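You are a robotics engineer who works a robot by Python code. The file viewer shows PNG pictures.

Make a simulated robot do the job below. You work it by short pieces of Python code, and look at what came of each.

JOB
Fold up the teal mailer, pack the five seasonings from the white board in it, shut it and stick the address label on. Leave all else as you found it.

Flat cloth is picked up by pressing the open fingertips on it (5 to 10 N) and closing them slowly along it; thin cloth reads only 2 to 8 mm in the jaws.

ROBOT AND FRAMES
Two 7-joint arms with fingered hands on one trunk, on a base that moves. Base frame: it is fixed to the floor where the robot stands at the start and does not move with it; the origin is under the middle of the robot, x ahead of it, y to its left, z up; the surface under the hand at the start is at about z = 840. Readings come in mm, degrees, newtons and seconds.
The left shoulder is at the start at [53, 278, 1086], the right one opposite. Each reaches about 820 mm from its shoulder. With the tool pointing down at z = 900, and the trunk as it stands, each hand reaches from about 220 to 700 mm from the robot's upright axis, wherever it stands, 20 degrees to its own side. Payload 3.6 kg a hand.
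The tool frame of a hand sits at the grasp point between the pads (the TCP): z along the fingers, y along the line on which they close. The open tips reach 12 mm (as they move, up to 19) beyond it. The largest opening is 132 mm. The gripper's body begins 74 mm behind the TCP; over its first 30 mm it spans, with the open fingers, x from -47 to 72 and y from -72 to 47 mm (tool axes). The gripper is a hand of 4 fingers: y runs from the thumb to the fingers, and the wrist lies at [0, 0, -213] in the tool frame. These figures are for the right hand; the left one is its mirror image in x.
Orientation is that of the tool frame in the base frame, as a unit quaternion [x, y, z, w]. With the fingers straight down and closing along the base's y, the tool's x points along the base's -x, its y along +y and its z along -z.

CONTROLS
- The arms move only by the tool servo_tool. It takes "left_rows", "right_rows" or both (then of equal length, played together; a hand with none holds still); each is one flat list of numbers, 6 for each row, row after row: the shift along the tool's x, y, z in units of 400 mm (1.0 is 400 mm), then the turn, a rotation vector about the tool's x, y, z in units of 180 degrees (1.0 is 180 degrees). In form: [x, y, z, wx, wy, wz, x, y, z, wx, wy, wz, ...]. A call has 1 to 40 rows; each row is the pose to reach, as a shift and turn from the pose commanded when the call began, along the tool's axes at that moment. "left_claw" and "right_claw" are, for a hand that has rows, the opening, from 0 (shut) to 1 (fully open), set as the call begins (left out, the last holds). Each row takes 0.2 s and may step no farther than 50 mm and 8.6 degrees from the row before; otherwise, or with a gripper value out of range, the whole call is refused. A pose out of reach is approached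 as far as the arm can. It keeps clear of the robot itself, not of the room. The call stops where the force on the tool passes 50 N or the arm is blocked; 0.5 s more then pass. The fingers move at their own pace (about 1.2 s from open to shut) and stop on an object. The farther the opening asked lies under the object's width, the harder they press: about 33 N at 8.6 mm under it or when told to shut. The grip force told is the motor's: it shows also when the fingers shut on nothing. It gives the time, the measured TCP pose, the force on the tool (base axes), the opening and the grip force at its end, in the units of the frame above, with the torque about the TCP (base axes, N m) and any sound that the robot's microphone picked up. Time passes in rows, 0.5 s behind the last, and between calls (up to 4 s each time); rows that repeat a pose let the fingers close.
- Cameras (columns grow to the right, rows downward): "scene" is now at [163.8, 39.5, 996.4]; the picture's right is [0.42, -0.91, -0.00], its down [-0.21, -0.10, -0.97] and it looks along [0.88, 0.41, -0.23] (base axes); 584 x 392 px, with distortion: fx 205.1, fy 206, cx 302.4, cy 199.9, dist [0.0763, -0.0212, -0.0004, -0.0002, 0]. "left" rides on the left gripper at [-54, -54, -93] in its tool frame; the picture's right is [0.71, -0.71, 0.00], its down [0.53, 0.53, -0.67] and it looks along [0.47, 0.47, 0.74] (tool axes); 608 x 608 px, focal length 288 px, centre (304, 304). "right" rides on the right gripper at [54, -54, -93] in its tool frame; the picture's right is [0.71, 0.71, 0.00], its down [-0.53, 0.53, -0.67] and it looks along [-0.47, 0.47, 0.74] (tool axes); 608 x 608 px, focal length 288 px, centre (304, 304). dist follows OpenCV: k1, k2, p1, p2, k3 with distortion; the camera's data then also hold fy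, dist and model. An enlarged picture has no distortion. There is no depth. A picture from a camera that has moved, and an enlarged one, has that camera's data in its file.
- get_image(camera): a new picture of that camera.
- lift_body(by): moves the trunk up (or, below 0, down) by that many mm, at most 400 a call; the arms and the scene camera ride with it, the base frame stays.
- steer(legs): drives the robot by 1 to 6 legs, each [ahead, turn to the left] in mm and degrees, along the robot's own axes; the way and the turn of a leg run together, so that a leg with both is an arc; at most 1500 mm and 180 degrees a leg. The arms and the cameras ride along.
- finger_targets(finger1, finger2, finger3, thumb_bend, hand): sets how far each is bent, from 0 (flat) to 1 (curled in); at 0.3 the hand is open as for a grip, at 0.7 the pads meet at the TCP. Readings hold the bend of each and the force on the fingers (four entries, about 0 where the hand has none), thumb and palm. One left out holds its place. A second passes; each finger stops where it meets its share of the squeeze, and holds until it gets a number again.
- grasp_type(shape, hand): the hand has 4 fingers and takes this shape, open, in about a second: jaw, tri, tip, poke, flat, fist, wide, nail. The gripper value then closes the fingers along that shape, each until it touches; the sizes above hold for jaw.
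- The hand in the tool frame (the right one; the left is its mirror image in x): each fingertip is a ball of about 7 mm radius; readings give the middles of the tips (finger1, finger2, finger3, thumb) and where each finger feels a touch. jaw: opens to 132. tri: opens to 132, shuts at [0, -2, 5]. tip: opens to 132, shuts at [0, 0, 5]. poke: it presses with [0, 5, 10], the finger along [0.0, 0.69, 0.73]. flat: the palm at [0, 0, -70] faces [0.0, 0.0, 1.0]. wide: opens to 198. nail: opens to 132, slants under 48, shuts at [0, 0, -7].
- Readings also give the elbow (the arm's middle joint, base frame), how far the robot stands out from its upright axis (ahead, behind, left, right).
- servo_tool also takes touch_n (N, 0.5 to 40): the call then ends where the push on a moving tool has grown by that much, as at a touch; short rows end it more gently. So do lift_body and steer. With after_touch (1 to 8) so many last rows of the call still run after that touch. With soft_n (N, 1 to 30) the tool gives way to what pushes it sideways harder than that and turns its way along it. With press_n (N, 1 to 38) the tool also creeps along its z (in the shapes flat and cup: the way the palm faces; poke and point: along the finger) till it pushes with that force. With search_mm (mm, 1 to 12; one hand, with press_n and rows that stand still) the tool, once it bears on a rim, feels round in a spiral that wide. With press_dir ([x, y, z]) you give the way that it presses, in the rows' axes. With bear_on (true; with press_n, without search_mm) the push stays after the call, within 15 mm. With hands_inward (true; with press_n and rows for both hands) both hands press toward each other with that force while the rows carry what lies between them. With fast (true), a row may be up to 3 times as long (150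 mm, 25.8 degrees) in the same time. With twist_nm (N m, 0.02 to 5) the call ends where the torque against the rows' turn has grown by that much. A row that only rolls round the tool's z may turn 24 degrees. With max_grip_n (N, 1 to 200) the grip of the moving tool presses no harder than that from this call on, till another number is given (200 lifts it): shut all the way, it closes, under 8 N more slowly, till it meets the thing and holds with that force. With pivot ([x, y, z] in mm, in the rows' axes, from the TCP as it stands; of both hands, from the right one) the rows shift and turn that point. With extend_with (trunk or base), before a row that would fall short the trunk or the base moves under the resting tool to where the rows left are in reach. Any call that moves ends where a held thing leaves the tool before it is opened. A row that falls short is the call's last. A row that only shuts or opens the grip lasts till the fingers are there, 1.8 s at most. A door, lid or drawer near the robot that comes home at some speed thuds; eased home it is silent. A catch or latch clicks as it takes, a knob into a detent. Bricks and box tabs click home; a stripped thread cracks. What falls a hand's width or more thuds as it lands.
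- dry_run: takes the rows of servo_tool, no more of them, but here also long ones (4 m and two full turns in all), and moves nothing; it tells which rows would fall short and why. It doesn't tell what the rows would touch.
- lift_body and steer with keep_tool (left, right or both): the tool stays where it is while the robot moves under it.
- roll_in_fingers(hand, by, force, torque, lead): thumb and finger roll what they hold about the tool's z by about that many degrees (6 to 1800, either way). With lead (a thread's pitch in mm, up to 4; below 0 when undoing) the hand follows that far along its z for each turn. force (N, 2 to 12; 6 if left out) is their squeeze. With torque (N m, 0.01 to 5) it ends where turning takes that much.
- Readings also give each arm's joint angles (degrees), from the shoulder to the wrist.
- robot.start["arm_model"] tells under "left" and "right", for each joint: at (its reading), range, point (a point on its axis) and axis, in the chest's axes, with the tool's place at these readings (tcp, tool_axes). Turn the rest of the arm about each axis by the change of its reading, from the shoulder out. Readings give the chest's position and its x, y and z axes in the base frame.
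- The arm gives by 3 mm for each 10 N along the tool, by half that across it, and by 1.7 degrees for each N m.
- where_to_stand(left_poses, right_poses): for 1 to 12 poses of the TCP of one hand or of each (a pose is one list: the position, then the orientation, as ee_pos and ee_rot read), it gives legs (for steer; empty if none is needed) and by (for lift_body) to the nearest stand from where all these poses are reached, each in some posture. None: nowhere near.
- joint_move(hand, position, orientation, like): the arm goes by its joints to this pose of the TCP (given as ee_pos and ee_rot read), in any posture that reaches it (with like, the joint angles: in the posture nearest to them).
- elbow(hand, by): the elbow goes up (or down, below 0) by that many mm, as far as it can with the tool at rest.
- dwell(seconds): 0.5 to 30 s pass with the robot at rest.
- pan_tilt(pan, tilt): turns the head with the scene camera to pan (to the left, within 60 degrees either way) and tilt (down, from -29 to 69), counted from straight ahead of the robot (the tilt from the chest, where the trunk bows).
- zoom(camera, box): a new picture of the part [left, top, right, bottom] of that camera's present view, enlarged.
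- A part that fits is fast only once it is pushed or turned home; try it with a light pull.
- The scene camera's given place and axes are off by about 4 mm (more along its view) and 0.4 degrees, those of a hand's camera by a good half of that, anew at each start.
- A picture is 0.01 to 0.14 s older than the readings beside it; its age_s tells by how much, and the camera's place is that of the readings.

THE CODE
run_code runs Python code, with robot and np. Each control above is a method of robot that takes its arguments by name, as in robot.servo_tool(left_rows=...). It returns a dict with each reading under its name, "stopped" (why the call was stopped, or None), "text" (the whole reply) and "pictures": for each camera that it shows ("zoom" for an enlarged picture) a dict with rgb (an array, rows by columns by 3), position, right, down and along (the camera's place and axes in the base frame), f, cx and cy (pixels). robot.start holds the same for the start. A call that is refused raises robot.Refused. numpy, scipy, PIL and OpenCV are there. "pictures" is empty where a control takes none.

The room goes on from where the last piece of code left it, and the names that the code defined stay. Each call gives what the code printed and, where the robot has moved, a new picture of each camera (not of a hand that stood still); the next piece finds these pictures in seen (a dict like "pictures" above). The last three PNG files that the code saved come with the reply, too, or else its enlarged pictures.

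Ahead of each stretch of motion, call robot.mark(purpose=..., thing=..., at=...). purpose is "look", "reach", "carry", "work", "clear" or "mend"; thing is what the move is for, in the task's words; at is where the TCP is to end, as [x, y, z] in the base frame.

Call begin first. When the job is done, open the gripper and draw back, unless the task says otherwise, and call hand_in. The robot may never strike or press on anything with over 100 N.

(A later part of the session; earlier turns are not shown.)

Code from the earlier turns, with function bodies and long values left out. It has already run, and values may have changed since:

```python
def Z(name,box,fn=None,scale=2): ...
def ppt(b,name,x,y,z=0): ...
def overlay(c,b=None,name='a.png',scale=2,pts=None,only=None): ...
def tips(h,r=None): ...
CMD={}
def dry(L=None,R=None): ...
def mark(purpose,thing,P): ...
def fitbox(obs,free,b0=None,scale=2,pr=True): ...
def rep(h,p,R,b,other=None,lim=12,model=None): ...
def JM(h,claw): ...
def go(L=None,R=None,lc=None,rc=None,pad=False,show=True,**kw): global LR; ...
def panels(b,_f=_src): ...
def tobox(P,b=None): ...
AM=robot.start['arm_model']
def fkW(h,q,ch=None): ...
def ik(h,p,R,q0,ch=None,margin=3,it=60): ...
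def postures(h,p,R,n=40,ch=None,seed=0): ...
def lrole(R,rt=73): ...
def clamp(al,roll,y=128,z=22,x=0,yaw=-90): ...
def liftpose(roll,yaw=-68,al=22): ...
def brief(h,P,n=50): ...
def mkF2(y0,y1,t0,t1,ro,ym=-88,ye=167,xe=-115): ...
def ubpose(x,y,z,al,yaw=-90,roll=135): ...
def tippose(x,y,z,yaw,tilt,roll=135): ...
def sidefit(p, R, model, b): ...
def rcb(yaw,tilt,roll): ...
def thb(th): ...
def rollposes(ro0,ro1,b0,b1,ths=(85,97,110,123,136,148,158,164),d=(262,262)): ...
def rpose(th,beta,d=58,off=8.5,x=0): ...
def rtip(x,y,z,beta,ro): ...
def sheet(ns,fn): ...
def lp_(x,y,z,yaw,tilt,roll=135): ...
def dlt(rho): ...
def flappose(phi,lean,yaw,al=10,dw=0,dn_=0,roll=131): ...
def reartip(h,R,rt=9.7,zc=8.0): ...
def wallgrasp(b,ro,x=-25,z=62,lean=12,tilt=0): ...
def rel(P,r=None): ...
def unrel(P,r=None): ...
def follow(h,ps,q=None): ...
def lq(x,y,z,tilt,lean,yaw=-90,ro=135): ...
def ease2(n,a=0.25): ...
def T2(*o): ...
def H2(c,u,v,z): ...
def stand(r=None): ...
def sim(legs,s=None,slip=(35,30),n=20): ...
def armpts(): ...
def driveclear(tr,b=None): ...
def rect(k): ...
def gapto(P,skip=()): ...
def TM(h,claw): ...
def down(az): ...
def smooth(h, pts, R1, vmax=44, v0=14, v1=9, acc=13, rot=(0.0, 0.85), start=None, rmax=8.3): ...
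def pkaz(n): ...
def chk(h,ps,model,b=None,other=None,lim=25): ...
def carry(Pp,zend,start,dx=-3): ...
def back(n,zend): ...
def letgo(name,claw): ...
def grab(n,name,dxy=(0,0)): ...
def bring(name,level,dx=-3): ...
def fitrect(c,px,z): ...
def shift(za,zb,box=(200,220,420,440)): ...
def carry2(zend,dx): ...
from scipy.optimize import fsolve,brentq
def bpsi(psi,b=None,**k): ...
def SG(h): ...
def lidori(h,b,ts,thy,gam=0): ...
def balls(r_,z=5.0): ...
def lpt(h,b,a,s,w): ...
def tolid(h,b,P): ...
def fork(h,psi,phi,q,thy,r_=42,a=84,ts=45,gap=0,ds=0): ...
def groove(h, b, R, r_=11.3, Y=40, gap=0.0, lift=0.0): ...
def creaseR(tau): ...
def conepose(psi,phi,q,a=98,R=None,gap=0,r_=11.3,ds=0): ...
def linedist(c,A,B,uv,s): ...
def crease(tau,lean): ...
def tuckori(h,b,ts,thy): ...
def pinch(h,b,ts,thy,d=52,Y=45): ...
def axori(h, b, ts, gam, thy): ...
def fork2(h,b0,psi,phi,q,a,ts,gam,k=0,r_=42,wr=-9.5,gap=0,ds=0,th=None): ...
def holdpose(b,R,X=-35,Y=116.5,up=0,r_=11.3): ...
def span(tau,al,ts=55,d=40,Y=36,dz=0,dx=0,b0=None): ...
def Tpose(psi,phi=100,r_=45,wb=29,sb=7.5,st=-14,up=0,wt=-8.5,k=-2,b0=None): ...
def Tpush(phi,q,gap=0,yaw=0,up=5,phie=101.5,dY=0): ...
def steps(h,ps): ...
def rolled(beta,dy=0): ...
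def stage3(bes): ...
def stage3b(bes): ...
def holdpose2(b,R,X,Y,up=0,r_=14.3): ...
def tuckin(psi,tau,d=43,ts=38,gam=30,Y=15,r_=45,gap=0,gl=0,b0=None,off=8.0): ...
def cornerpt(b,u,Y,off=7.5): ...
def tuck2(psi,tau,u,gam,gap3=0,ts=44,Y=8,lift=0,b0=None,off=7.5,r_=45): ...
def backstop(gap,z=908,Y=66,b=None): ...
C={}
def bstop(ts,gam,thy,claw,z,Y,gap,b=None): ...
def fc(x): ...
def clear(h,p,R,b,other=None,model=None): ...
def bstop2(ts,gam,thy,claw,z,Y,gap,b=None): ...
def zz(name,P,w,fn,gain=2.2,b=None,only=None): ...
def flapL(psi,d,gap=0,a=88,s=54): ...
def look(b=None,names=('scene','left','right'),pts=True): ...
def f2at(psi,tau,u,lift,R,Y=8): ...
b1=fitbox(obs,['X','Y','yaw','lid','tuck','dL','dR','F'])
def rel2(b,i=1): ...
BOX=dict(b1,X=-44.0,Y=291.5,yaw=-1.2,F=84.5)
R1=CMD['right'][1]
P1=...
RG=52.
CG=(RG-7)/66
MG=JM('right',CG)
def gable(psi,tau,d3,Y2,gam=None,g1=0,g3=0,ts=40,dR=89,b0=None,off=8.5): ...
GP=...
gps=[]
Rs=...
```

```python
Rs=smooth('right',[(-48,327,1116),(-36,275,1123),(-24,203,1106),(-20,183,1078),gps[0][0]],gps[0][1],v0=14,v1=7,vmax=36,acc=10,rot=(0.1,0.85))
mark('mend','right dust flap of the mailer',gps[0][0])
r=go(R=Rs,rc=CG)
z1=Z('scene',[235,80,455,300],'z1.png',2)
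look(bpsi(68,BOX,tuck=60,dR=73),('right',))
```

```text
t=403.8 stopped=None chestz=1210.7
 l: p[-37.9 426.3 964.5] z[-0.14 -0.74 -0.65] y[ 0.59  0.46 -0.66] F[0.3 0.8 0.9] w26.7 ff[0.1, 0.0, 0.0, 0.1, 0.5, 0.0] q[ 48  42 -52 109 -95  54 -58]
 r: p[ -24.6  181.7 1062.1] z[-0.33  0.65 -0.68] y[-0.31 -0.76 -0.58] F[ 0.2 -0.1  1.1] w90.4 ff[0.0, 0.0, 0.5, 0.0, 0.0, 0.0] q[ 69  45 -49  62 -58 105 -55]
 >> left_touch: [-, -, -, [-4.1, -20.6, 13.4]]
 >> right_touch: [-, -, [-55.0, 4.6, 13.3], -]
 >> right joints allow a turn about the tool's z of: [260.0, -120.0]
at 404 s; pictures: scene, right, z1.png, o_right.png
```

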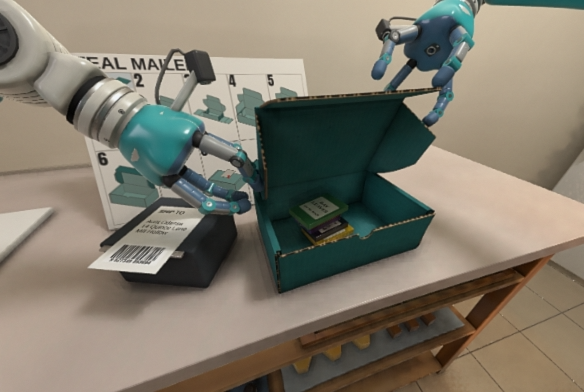

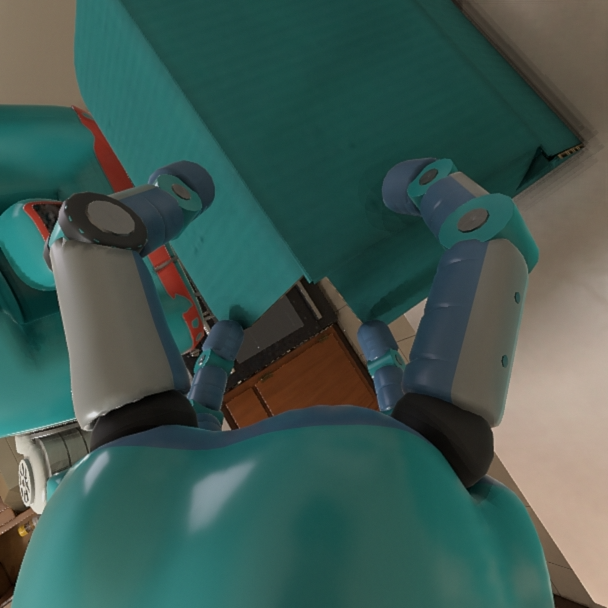

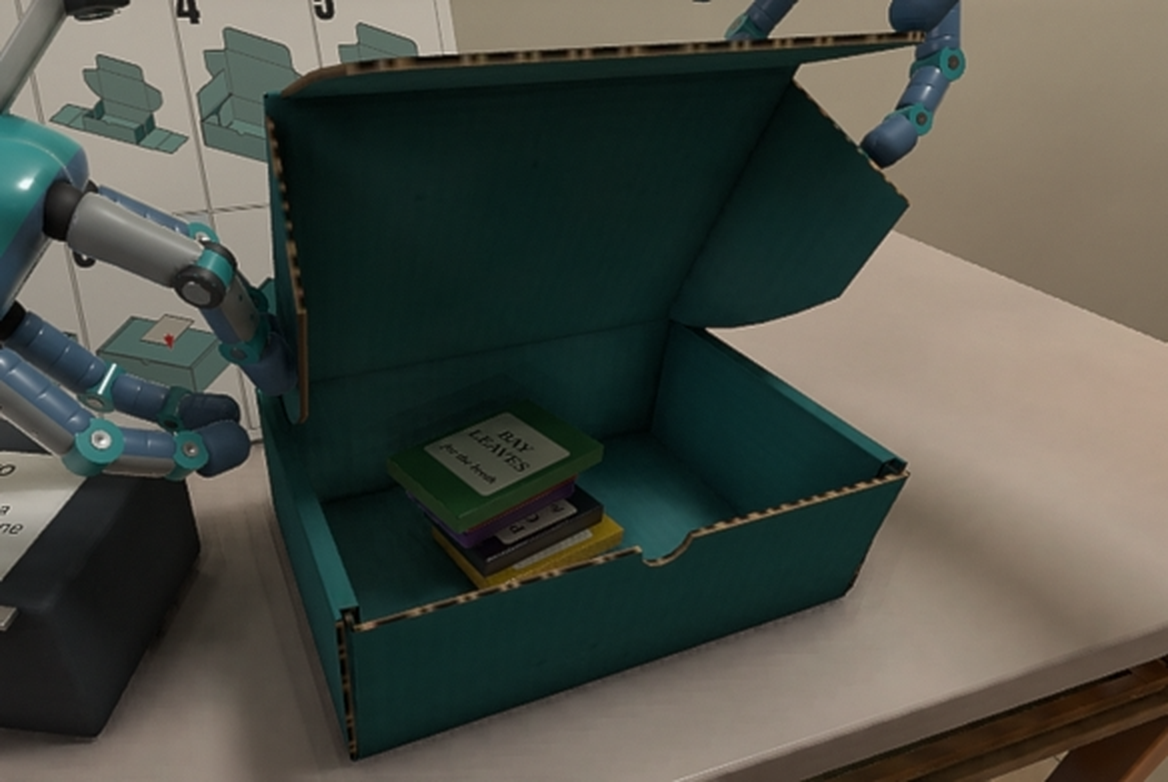

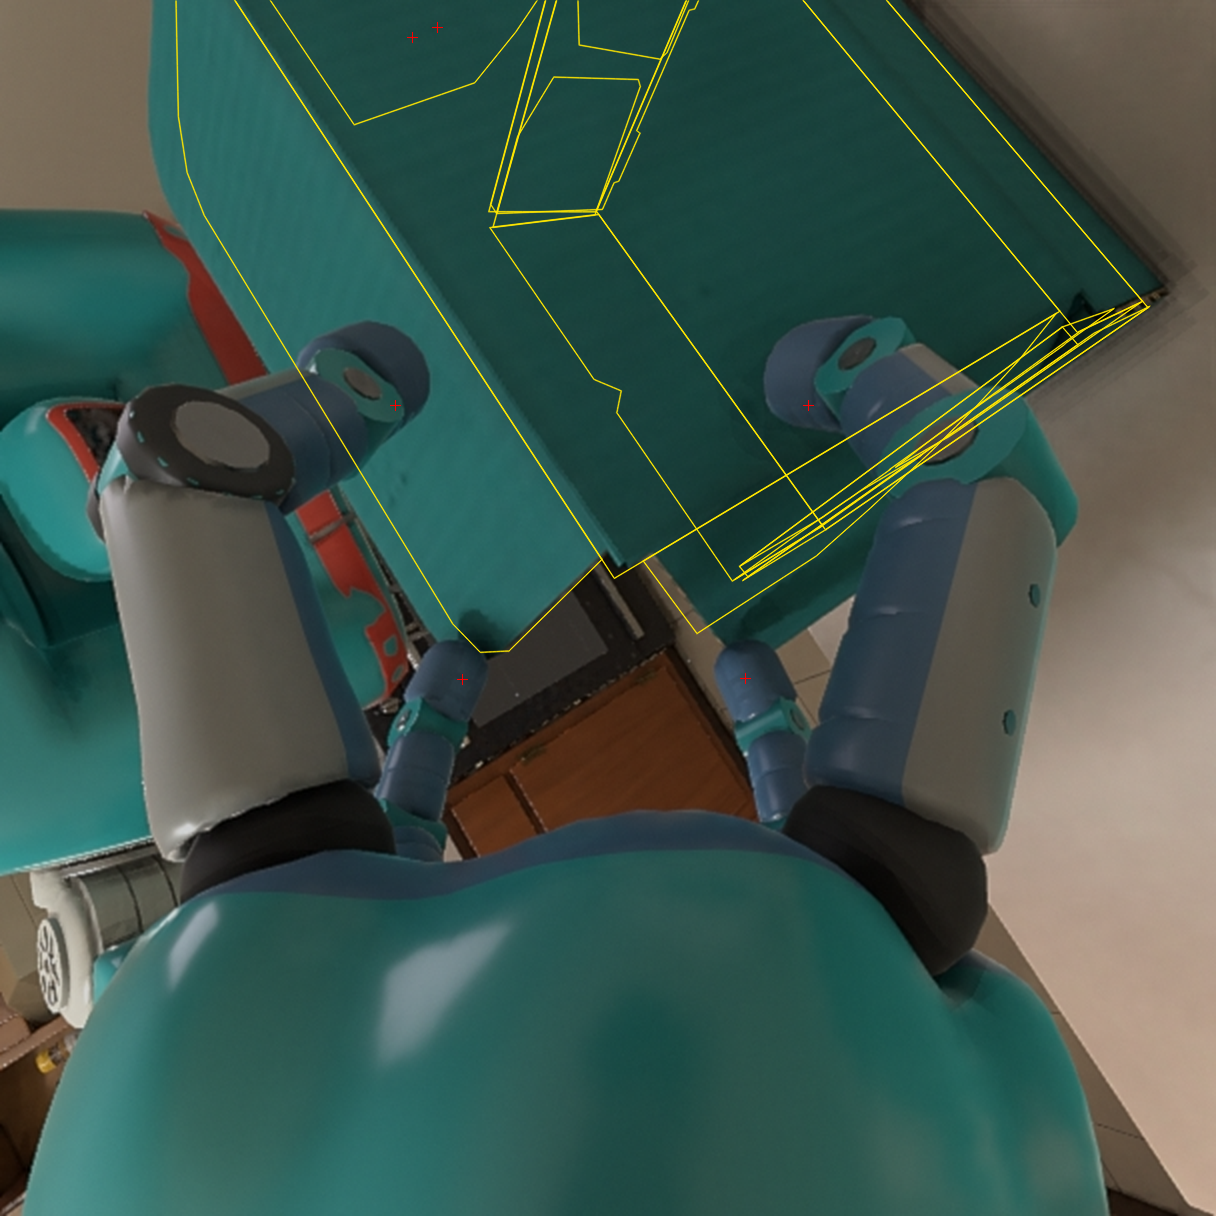

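```python
za=zz('scene',ppt(BOX,'dR',165,-125),50,'z2.png')
cr=C['right']
obs=[(z1,(353,758),('F',-76,116.5,-1.5)),(z1,(349,628),('F',-153,116.5)),(z1,(908,475),('F',-153,-116.5)),(z1,(848,594),('F',-76,-116.5,-1.5)),
(z1,(303,316),('dL',270,176.5)),(z1,(305,417),('dL',217,176.5)),(z1,(908,205),('dR',270,-176.5)),(z1,(839,297),('dR',217,-176.5)),
(z1,(265,96),('lid',300.7,109,-1.5)),(z1,(912,37),('tuck',371.3,-85)),
(cr,(620,570),('lid',300.7,-109,-1.5)),(cr,(1168,290),('B',76,-116.5,-1.5)),(cr,(600,557),('tuck',300.7,-104,-1.5)),(cr,(1085,292),('B',153.5,-109,-1.5))]
b1=fitbox(obs,['X','Y','yaw','lid','tuck','dL','dR','F','B'])
overlay(z1,b1,'o1.png',2,tips('right'));overlay(cr,b1,'o2.png',2,tips('right'))
def inp(b,k,P):
    T=panels(b)[k][0];return ((np.asarray(P)-T[:3,3])@T[:3,:3]).round(1)
print('psi',180-b1['lid']-b1['B'],'f2 in flap',inp(b1,'dR',tips('right')[1])-[153.5,-109,0],'f3 in tuck',inp(b1,'tuck',tips('right')[2])-[300.7,0,0],'lid',inp(b1,'lid',tips('right'))-[153.5,0,0])
```

```text
{'X': -42.7, 'Y': 289.7, 'yaw': 0.1, 'lid': 20.7, 'tuck': 53.1, 'dL': 88.1, 'dR': 56.1, 'F': 84.0, 'B': 91.4} res [  3.  -1.  -2.   3.  -2.  -1. -11.   2.   1.   1.  -0.   1.   1.  -0.  -2.  -1.  -5.   0.   0.   0.   7.   4.  -6.  -2.   8.   1.  -3.   3.]
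psi 67.9 f2 in flap [128.2 -42.3 -13. ] f3 in tuck [  53.6 -103.6  -11.6] lid [[ 111.5 -105.7  -31.3]
 [ 128.2 -143.4   27.9]
 [ 188.6 -103.6   35.9]
 [ 171.1  -66.5  -23.8]]
at 404 s; pictures: z2.png, o1.png, o2.png
```

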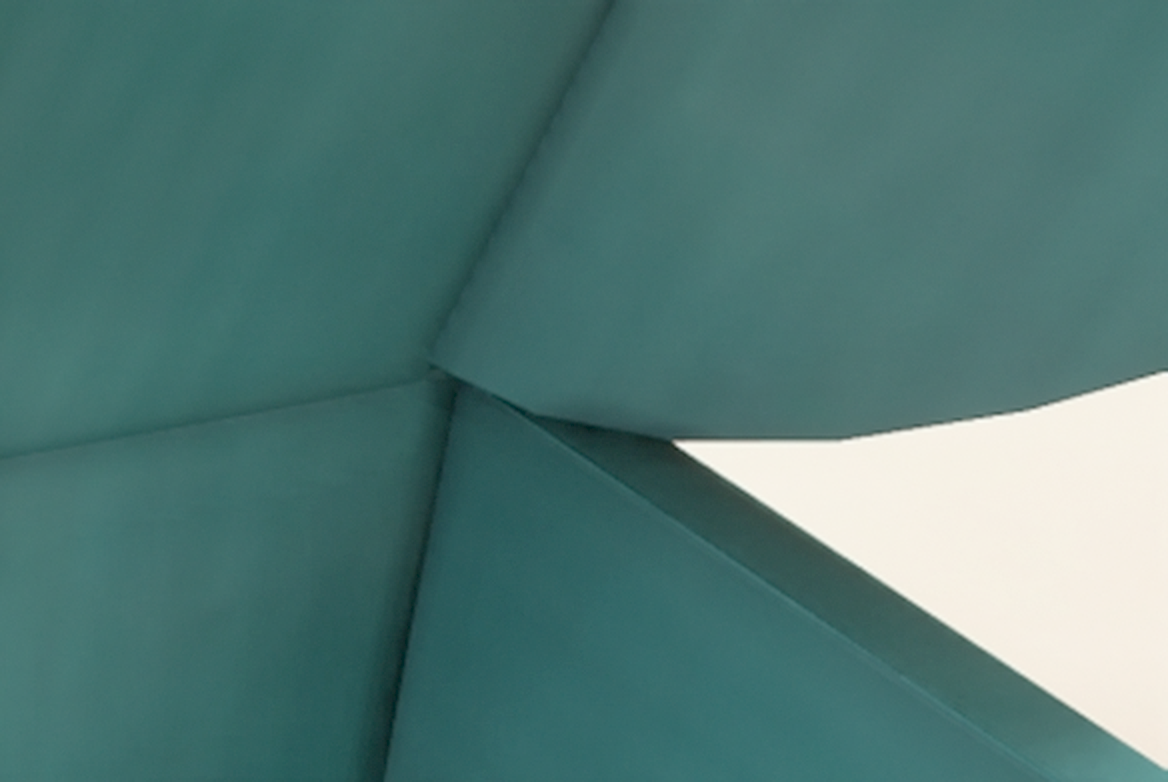

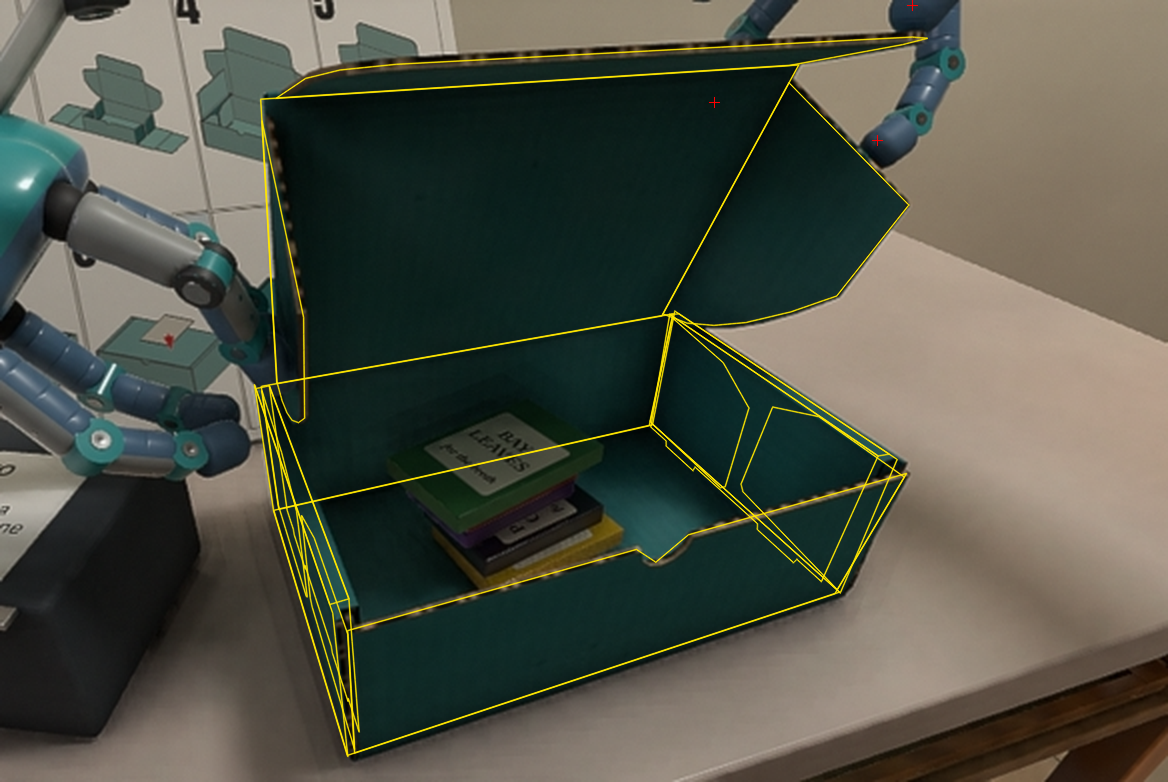

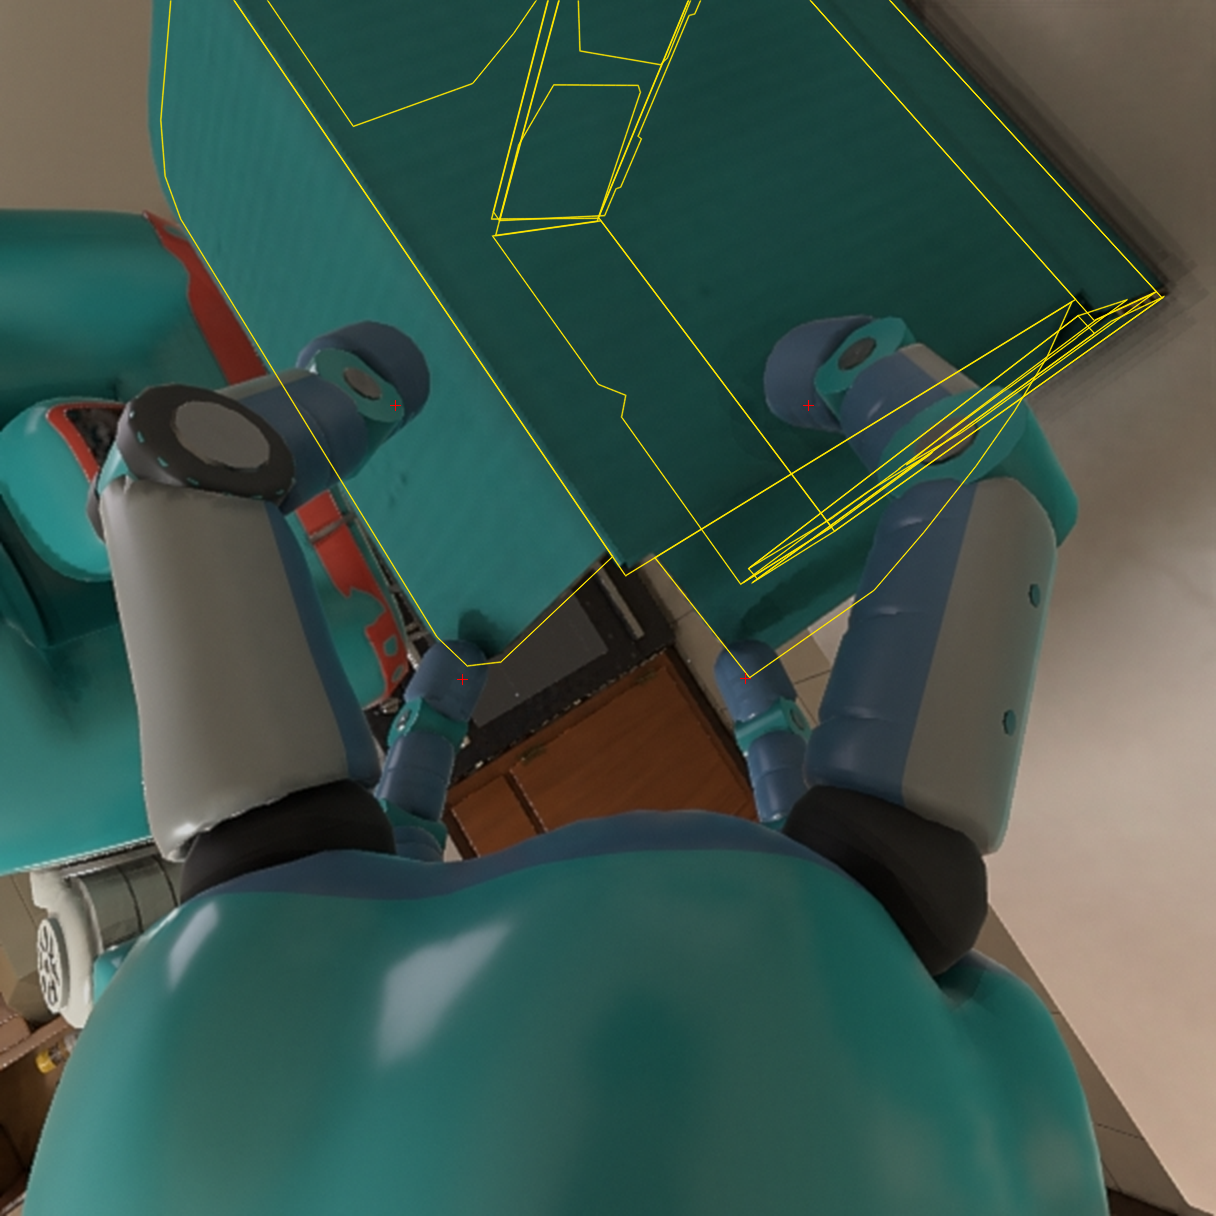

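```python
BOX=dict(b1,X=-43.2,Y=290.2,yaw=-0.2)
def fpush(psi,d,a,s,gap,gam,r_,ts=40):
    b=bpsi(psi,BOX,dR=d,tuck=52);R=axori('right',b,ts,gam,180);return (ppt(b,'dR',153.5+a,-109-s,-8.5-gap)-R@balls(r_)[1],R),b
r_=60;c60=(r_-7)/66;M60=JM('right',c60);Ps=[]
for A in((68,56,119,47,4,-30),(68.5,62,118,44,0,-32),(70.5,72,118,38,0,-34),(71,82,118,35,0,-34),(70,91,118,34,0,-34)):
    P,b=fpush(*A,r_);Ps.append(P);print(A,P[0].round(0),inp(b,'tuck',P[0]+P[1]@balls(r_)[2])-[300.7,0,0],rep('right',*P,b,model=M60,lim=12))
print(steps('right',Ps));_=dry(R=Ps)
```

```text
(68, 56, 119, 47, 4, -30) [ -22.  187. 1056.] [ 56.7 -99.7 -10. ] tuck/f3d:1.2 dR/f2d:3.7
(68.5, 62, 118, 44, 0, -32) [ -23.  196. 1054.] [ 57.  -91.2  -8.7] dR/f2d:-0.3 tuck/f3d:-0.1
(70.5, 72, 118, 38, 0, -34) [ -17.  204. 1056.] [ 55.9 -82.9  -9.6] dR/f2d:-0.3 tuck/f3d:0.8
(71, 82, 118, 35, 0, -34) [ -16.  211. 1057.] [ 56.4 -76.3  -9.2] dR/f2d:-0.3 tuck/f3d:0.4 dR/f2m:11.7
(70, 91, 118, 34, 0, -34) [ -18.  216. 1055.] [ 56.  -70.9  -9.6] dR/f2d:-0.3 tuck/f3d:0.8 dR/f2m:10.1
[(8, 3.3), (9, 2.0), (10, 2.0), (7, 0.0), (6, 0.0)]
every row is in reach
right fingertips at the last pose, as now bent (base frame): [[513.0, 177.0, 1024.0], [470.0, 118.0, 1025.0], [433.0, 147.0, 1082.0], [477.0, 205.0, 1080.0]]
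at 404 s; pictures: scene
```

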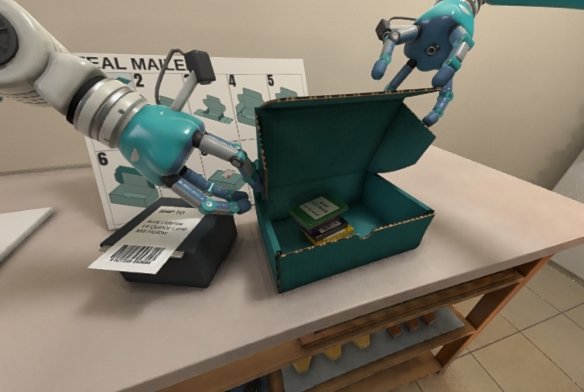

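```python
Ps=[]
for A in((68,56,120,47,4,-32),(68.5,62,119,44,0,-35),(70.5,72,119,38,0,-36.5),(71,82,119,35,0,-36.5),(70,91,118,34,0,-36)):
    P,b=fpush(*A,r_);Ps.append(P)
mark('work','right dust flap of the mailer',Ps[-1][0])
r=go(R=Ps,rc=c60,touch_n=4)
z1=Z('scene',[235,80,455,300],'z1.png',2)
za=zz('scene',ppt(BOX,'dR',165,-125),50,'z2.png')
look(bpsi(69,BOX,tuck=53,dR=90),('right',))
```

```text
t=405.9 stopped=None chestz=1210.0
 l: p[-37.9 426.3 964.9] z[-0.14 -0.74 -0.65] y[ 0.59  0.46 -0.66] F[0.3 0.5 0.1] w26.6 ff[0.3, 0.0, 0.1, 0.0, 0.4, 0.0] q[ 48  42 -51 109 -95  54 -58]
 r: p[ -15.5  215.7 1054.5] z[-0.45  0.64 -0.62] y[-0.38 -0.77 -0.52] F[-1.1 -2.   0.1] w106.6 ff[0.1, 1.6, 0.0, 0.1, 0.0, 0.0] q[ 74  37 -56  50 -55 110 -53]
 >> left_touch: [[-25.6, -3.8, 8.9], -, -, [-3.6, -21.6, 12.6]]
 >> right_touch: [-, [-0.2, 55.7, 9.3], -, -]
 >> right joints allow a turn about the tool's z of: [240.0, -120.0]
at 406 s; pictures: scene, right, z1.png, z2.png, o_right.png
```

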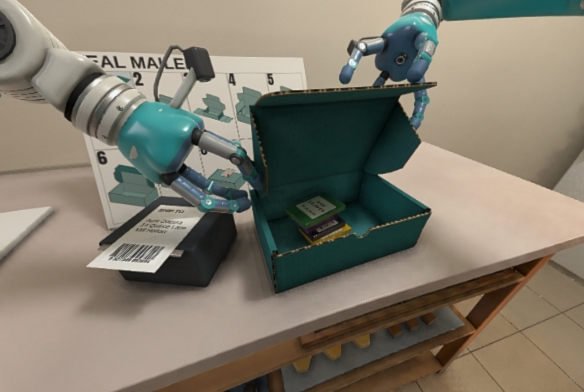

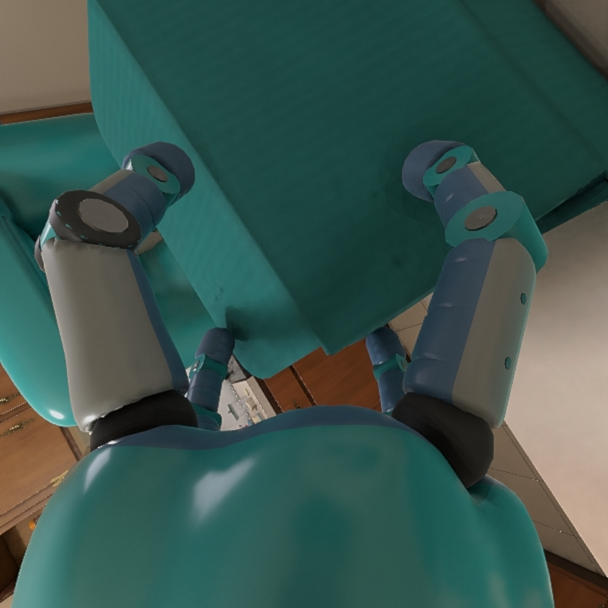

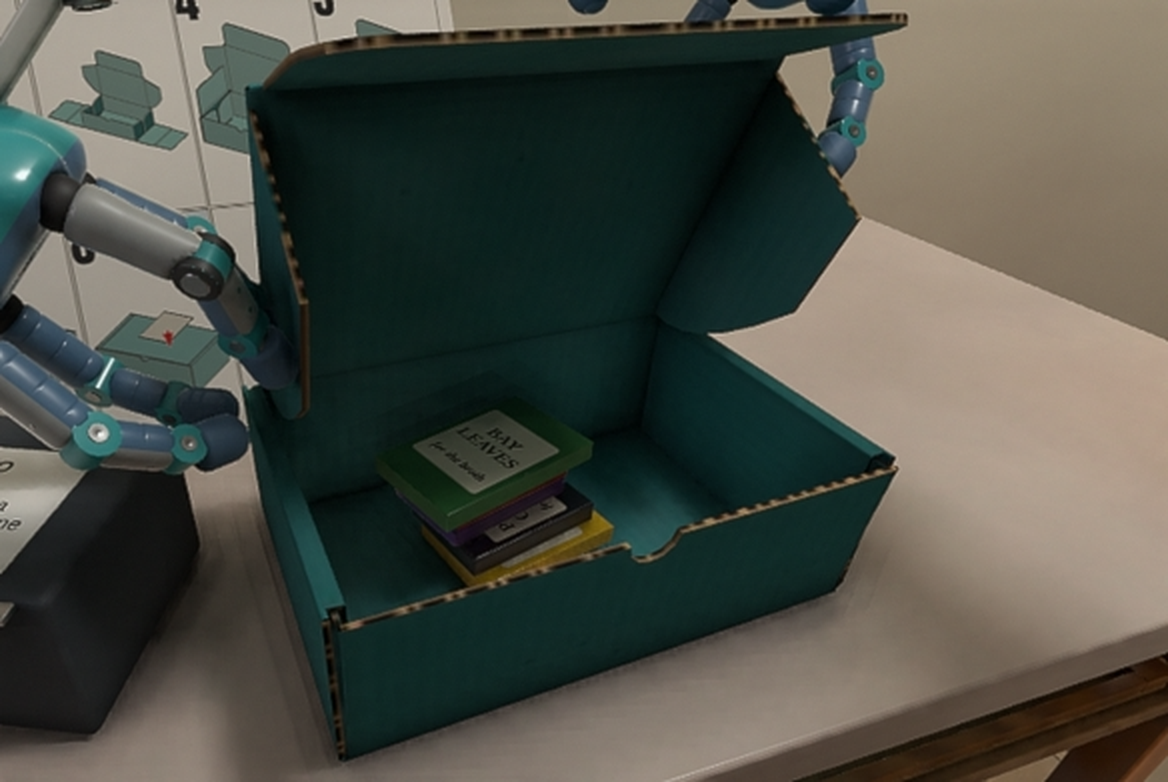

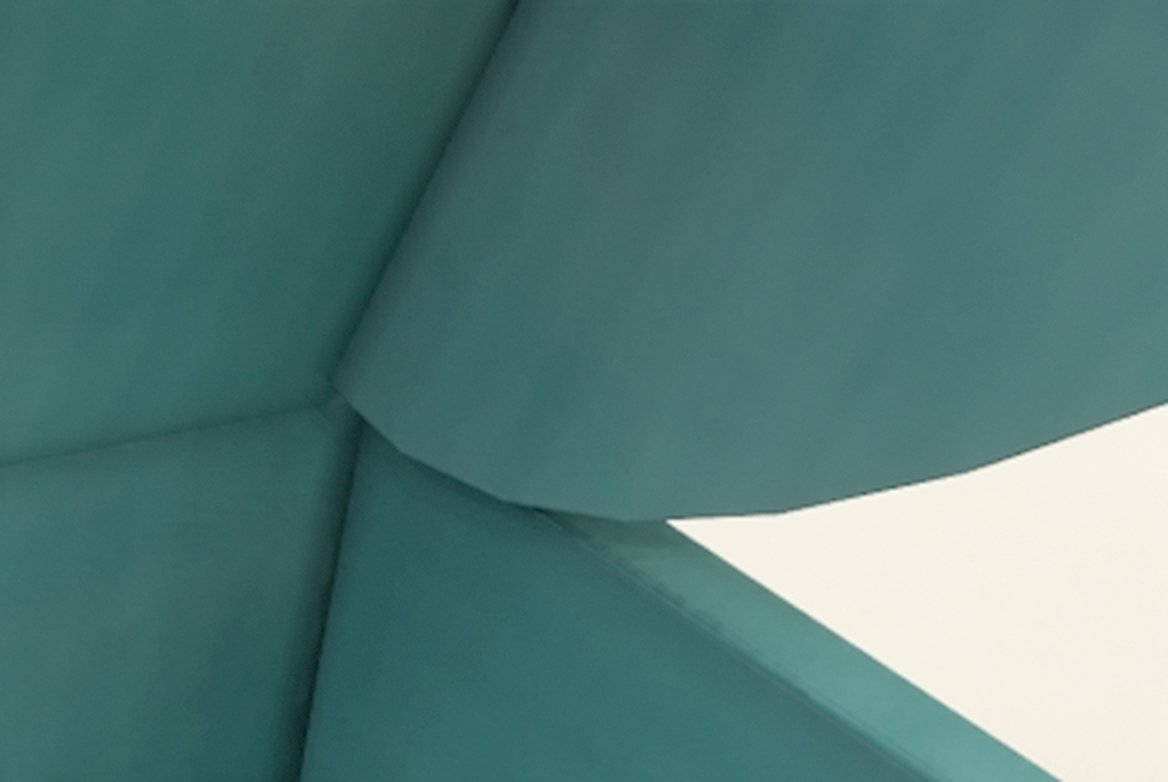

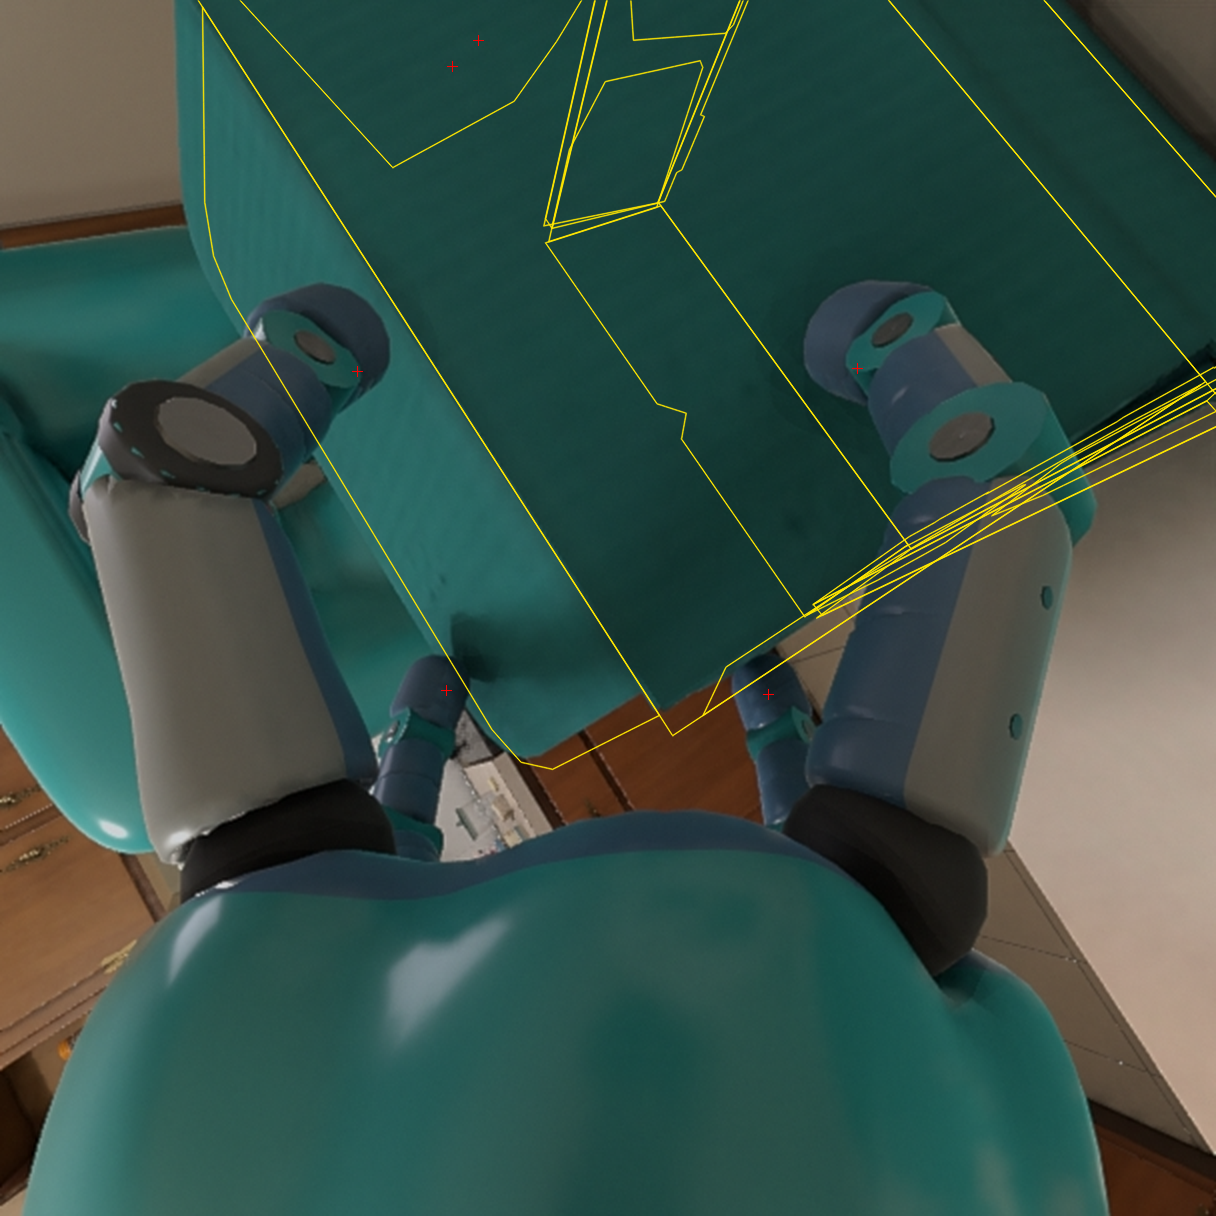

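```python
cr=C['right']
obs=[(z1,(342,758),('F',-76,116.5,-1.5)),(z1,(336,626),('F',-153,116.5)),(z1,(897,467),('F',-153,-116.5)),(z1,(837,589),('F',-76,-116.5,-1.5)),
(z1,(304,303),('dL',270,176.5)),(z1,(305,411),('dL',217,176.5)),(z1,(859,218),('dR',270,-176.5)),(z1,(799,310),('dR',217,-176.5)),
(z1,(246,88),('lid',300.7,109,-1.5)),(z1,(897,19),('tuck',371.3,-85)),
(cr,(662,708),('lid',300.7,-109,-1.5)),(cr,(642,692),('tuck',300.7,-104,-1.5)),(za,(330,392),('B',153.5,-109,1.5))]
b1=fitbox(obs,['X','Y','yaw','lid','tuck','dL','dR','F','B'])
print('psi',180-b1['lid']-b1['B'],'f2 in flap',inp(b1,'dR',tips('right')[1])-[153.5,-109,0],'f3 in tuck',inp(b1,'tuck',tips('right')[2])-[300.7,0,0],'lid',inp(b1,'lid',tips('right'))-[153.5,0,0])
print(inp(b1,'dL',tips('left'))-[153.5,109,0])
_=overlay(z1,b1,'o1.png',2,tips('right'))
```

```text
{'X': -42.8, 'Y': 294.8, 'yaw': 0.6, 'lid': 19.9, 'tuck': 52.6, 'dL': 92.8, 'dR': 80.7, 'F': 85.3, 'B': 91.2} res [ 3.  2. -3.  2. -2.  1. -7.  5. -0.  2.  0. -1.  5.  1. -4.  3. -5. -1. -1. -0.  3.  6.  4.  5. -2.  2.]
psi 68.89999999999999 f2 in flap [119.  -35.   -8.1] f3 in tuck [ 52.7 -75.1 -14. ] lid [[  90.4  -76.9  -32.5]
 [ 119.  -122.6   33.2]
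 [ 190.4  -75.1   33.4]
 [ 160.6  -31.6  -32.1]]
[[ 63.1  30.9 -10.6]
 [ 46.   42.  -30.7]
 [ 60.5  65.1 -31.8]
 [ 79.7  54.6 -12.5]]
at 406 s; pictures: o1.png
```

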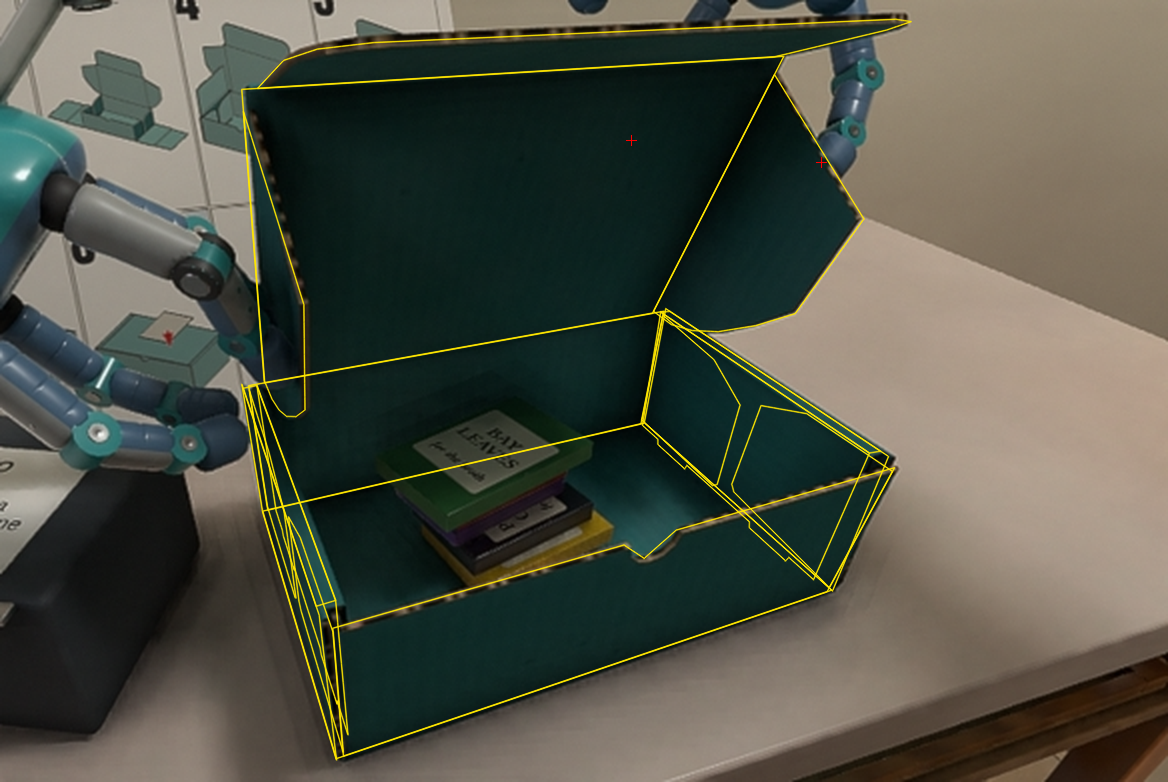

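```python
BOX=b1
GP=[(68,56,47,-118.5,-33,0,1,89),(64,61,46,-118,-30,0,0,89),(60,65,45,-118,-28,0,0,89),(55,69,45,-118,-25,0,0,89),(50,72,45,-120,None,0,0,87)]
gps=[gable(a,t,d3,Y2,g,g1,g3,dR=dR)[0] for a,t,d3,Y2,g,g1,g3,dR in GP]
print(steps('right',gps),[P[0].round(0) for P in gps])
mark('work','lid of the mailer',gps[-1][0])
r=go(R=gps,rc=CG,touch_n=6)
z1=Z('scene',[235,80,455,300],'z1.png',2)
look(bpsi(50,BOX,tuck=72,dR=87,dL=90),('left','right'))
```

```text
[(6, 3.1), (14, 3.0), (13, 2.0), (15, 3.0), (15, 2.9)] [array([ -21.,  213., 1051.]), array([ -31.,  214., 1041.]), array([ -39.,  213., 1032.]), array([ -49.,  213., 1020.]), array([ -57.,  211., 1009.])]
t=408.8 stopped=None chestz=1210.0
 l: p[-38.2 426.5 964.4] z[-0.15 -0.74 -0.65] y[ 0.59  0.47 -0.66] F[-0.1  1.7 -0.3] w26.2 ff[0.3, 0.0, 0.0, 0.1, 1.2, 0.0] q[ 48  42 -51 109 -94  54 -58]
 r: p[ -55.6  212.5 1011. ] z[-0.3   0.63 -0.71] y[-0.23 -0.77 -0.59] F[-1.1 -0.7  2.7] w90.6 ff[0.6, 1.2, 1.7, 0.0, 0.1, 0.0] q[ 62  49 -53  79 -60  93 -54]
 >> left_touch: [[-24.9, -4.4, 9.3], -, -, [-3.8, -21.1, 13.1]]
 >> right_touch: [[52.3, 4.3, 10.7], [-0.2, 46.0, 8.7], [-50.0, 2.5, 7.6], -]
 >> right joints allow a turn about the tool's z of: [270.0, -120.0]
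at 409 s; pictures: scene, right, z1.png, o_left.png, o_right.png
```

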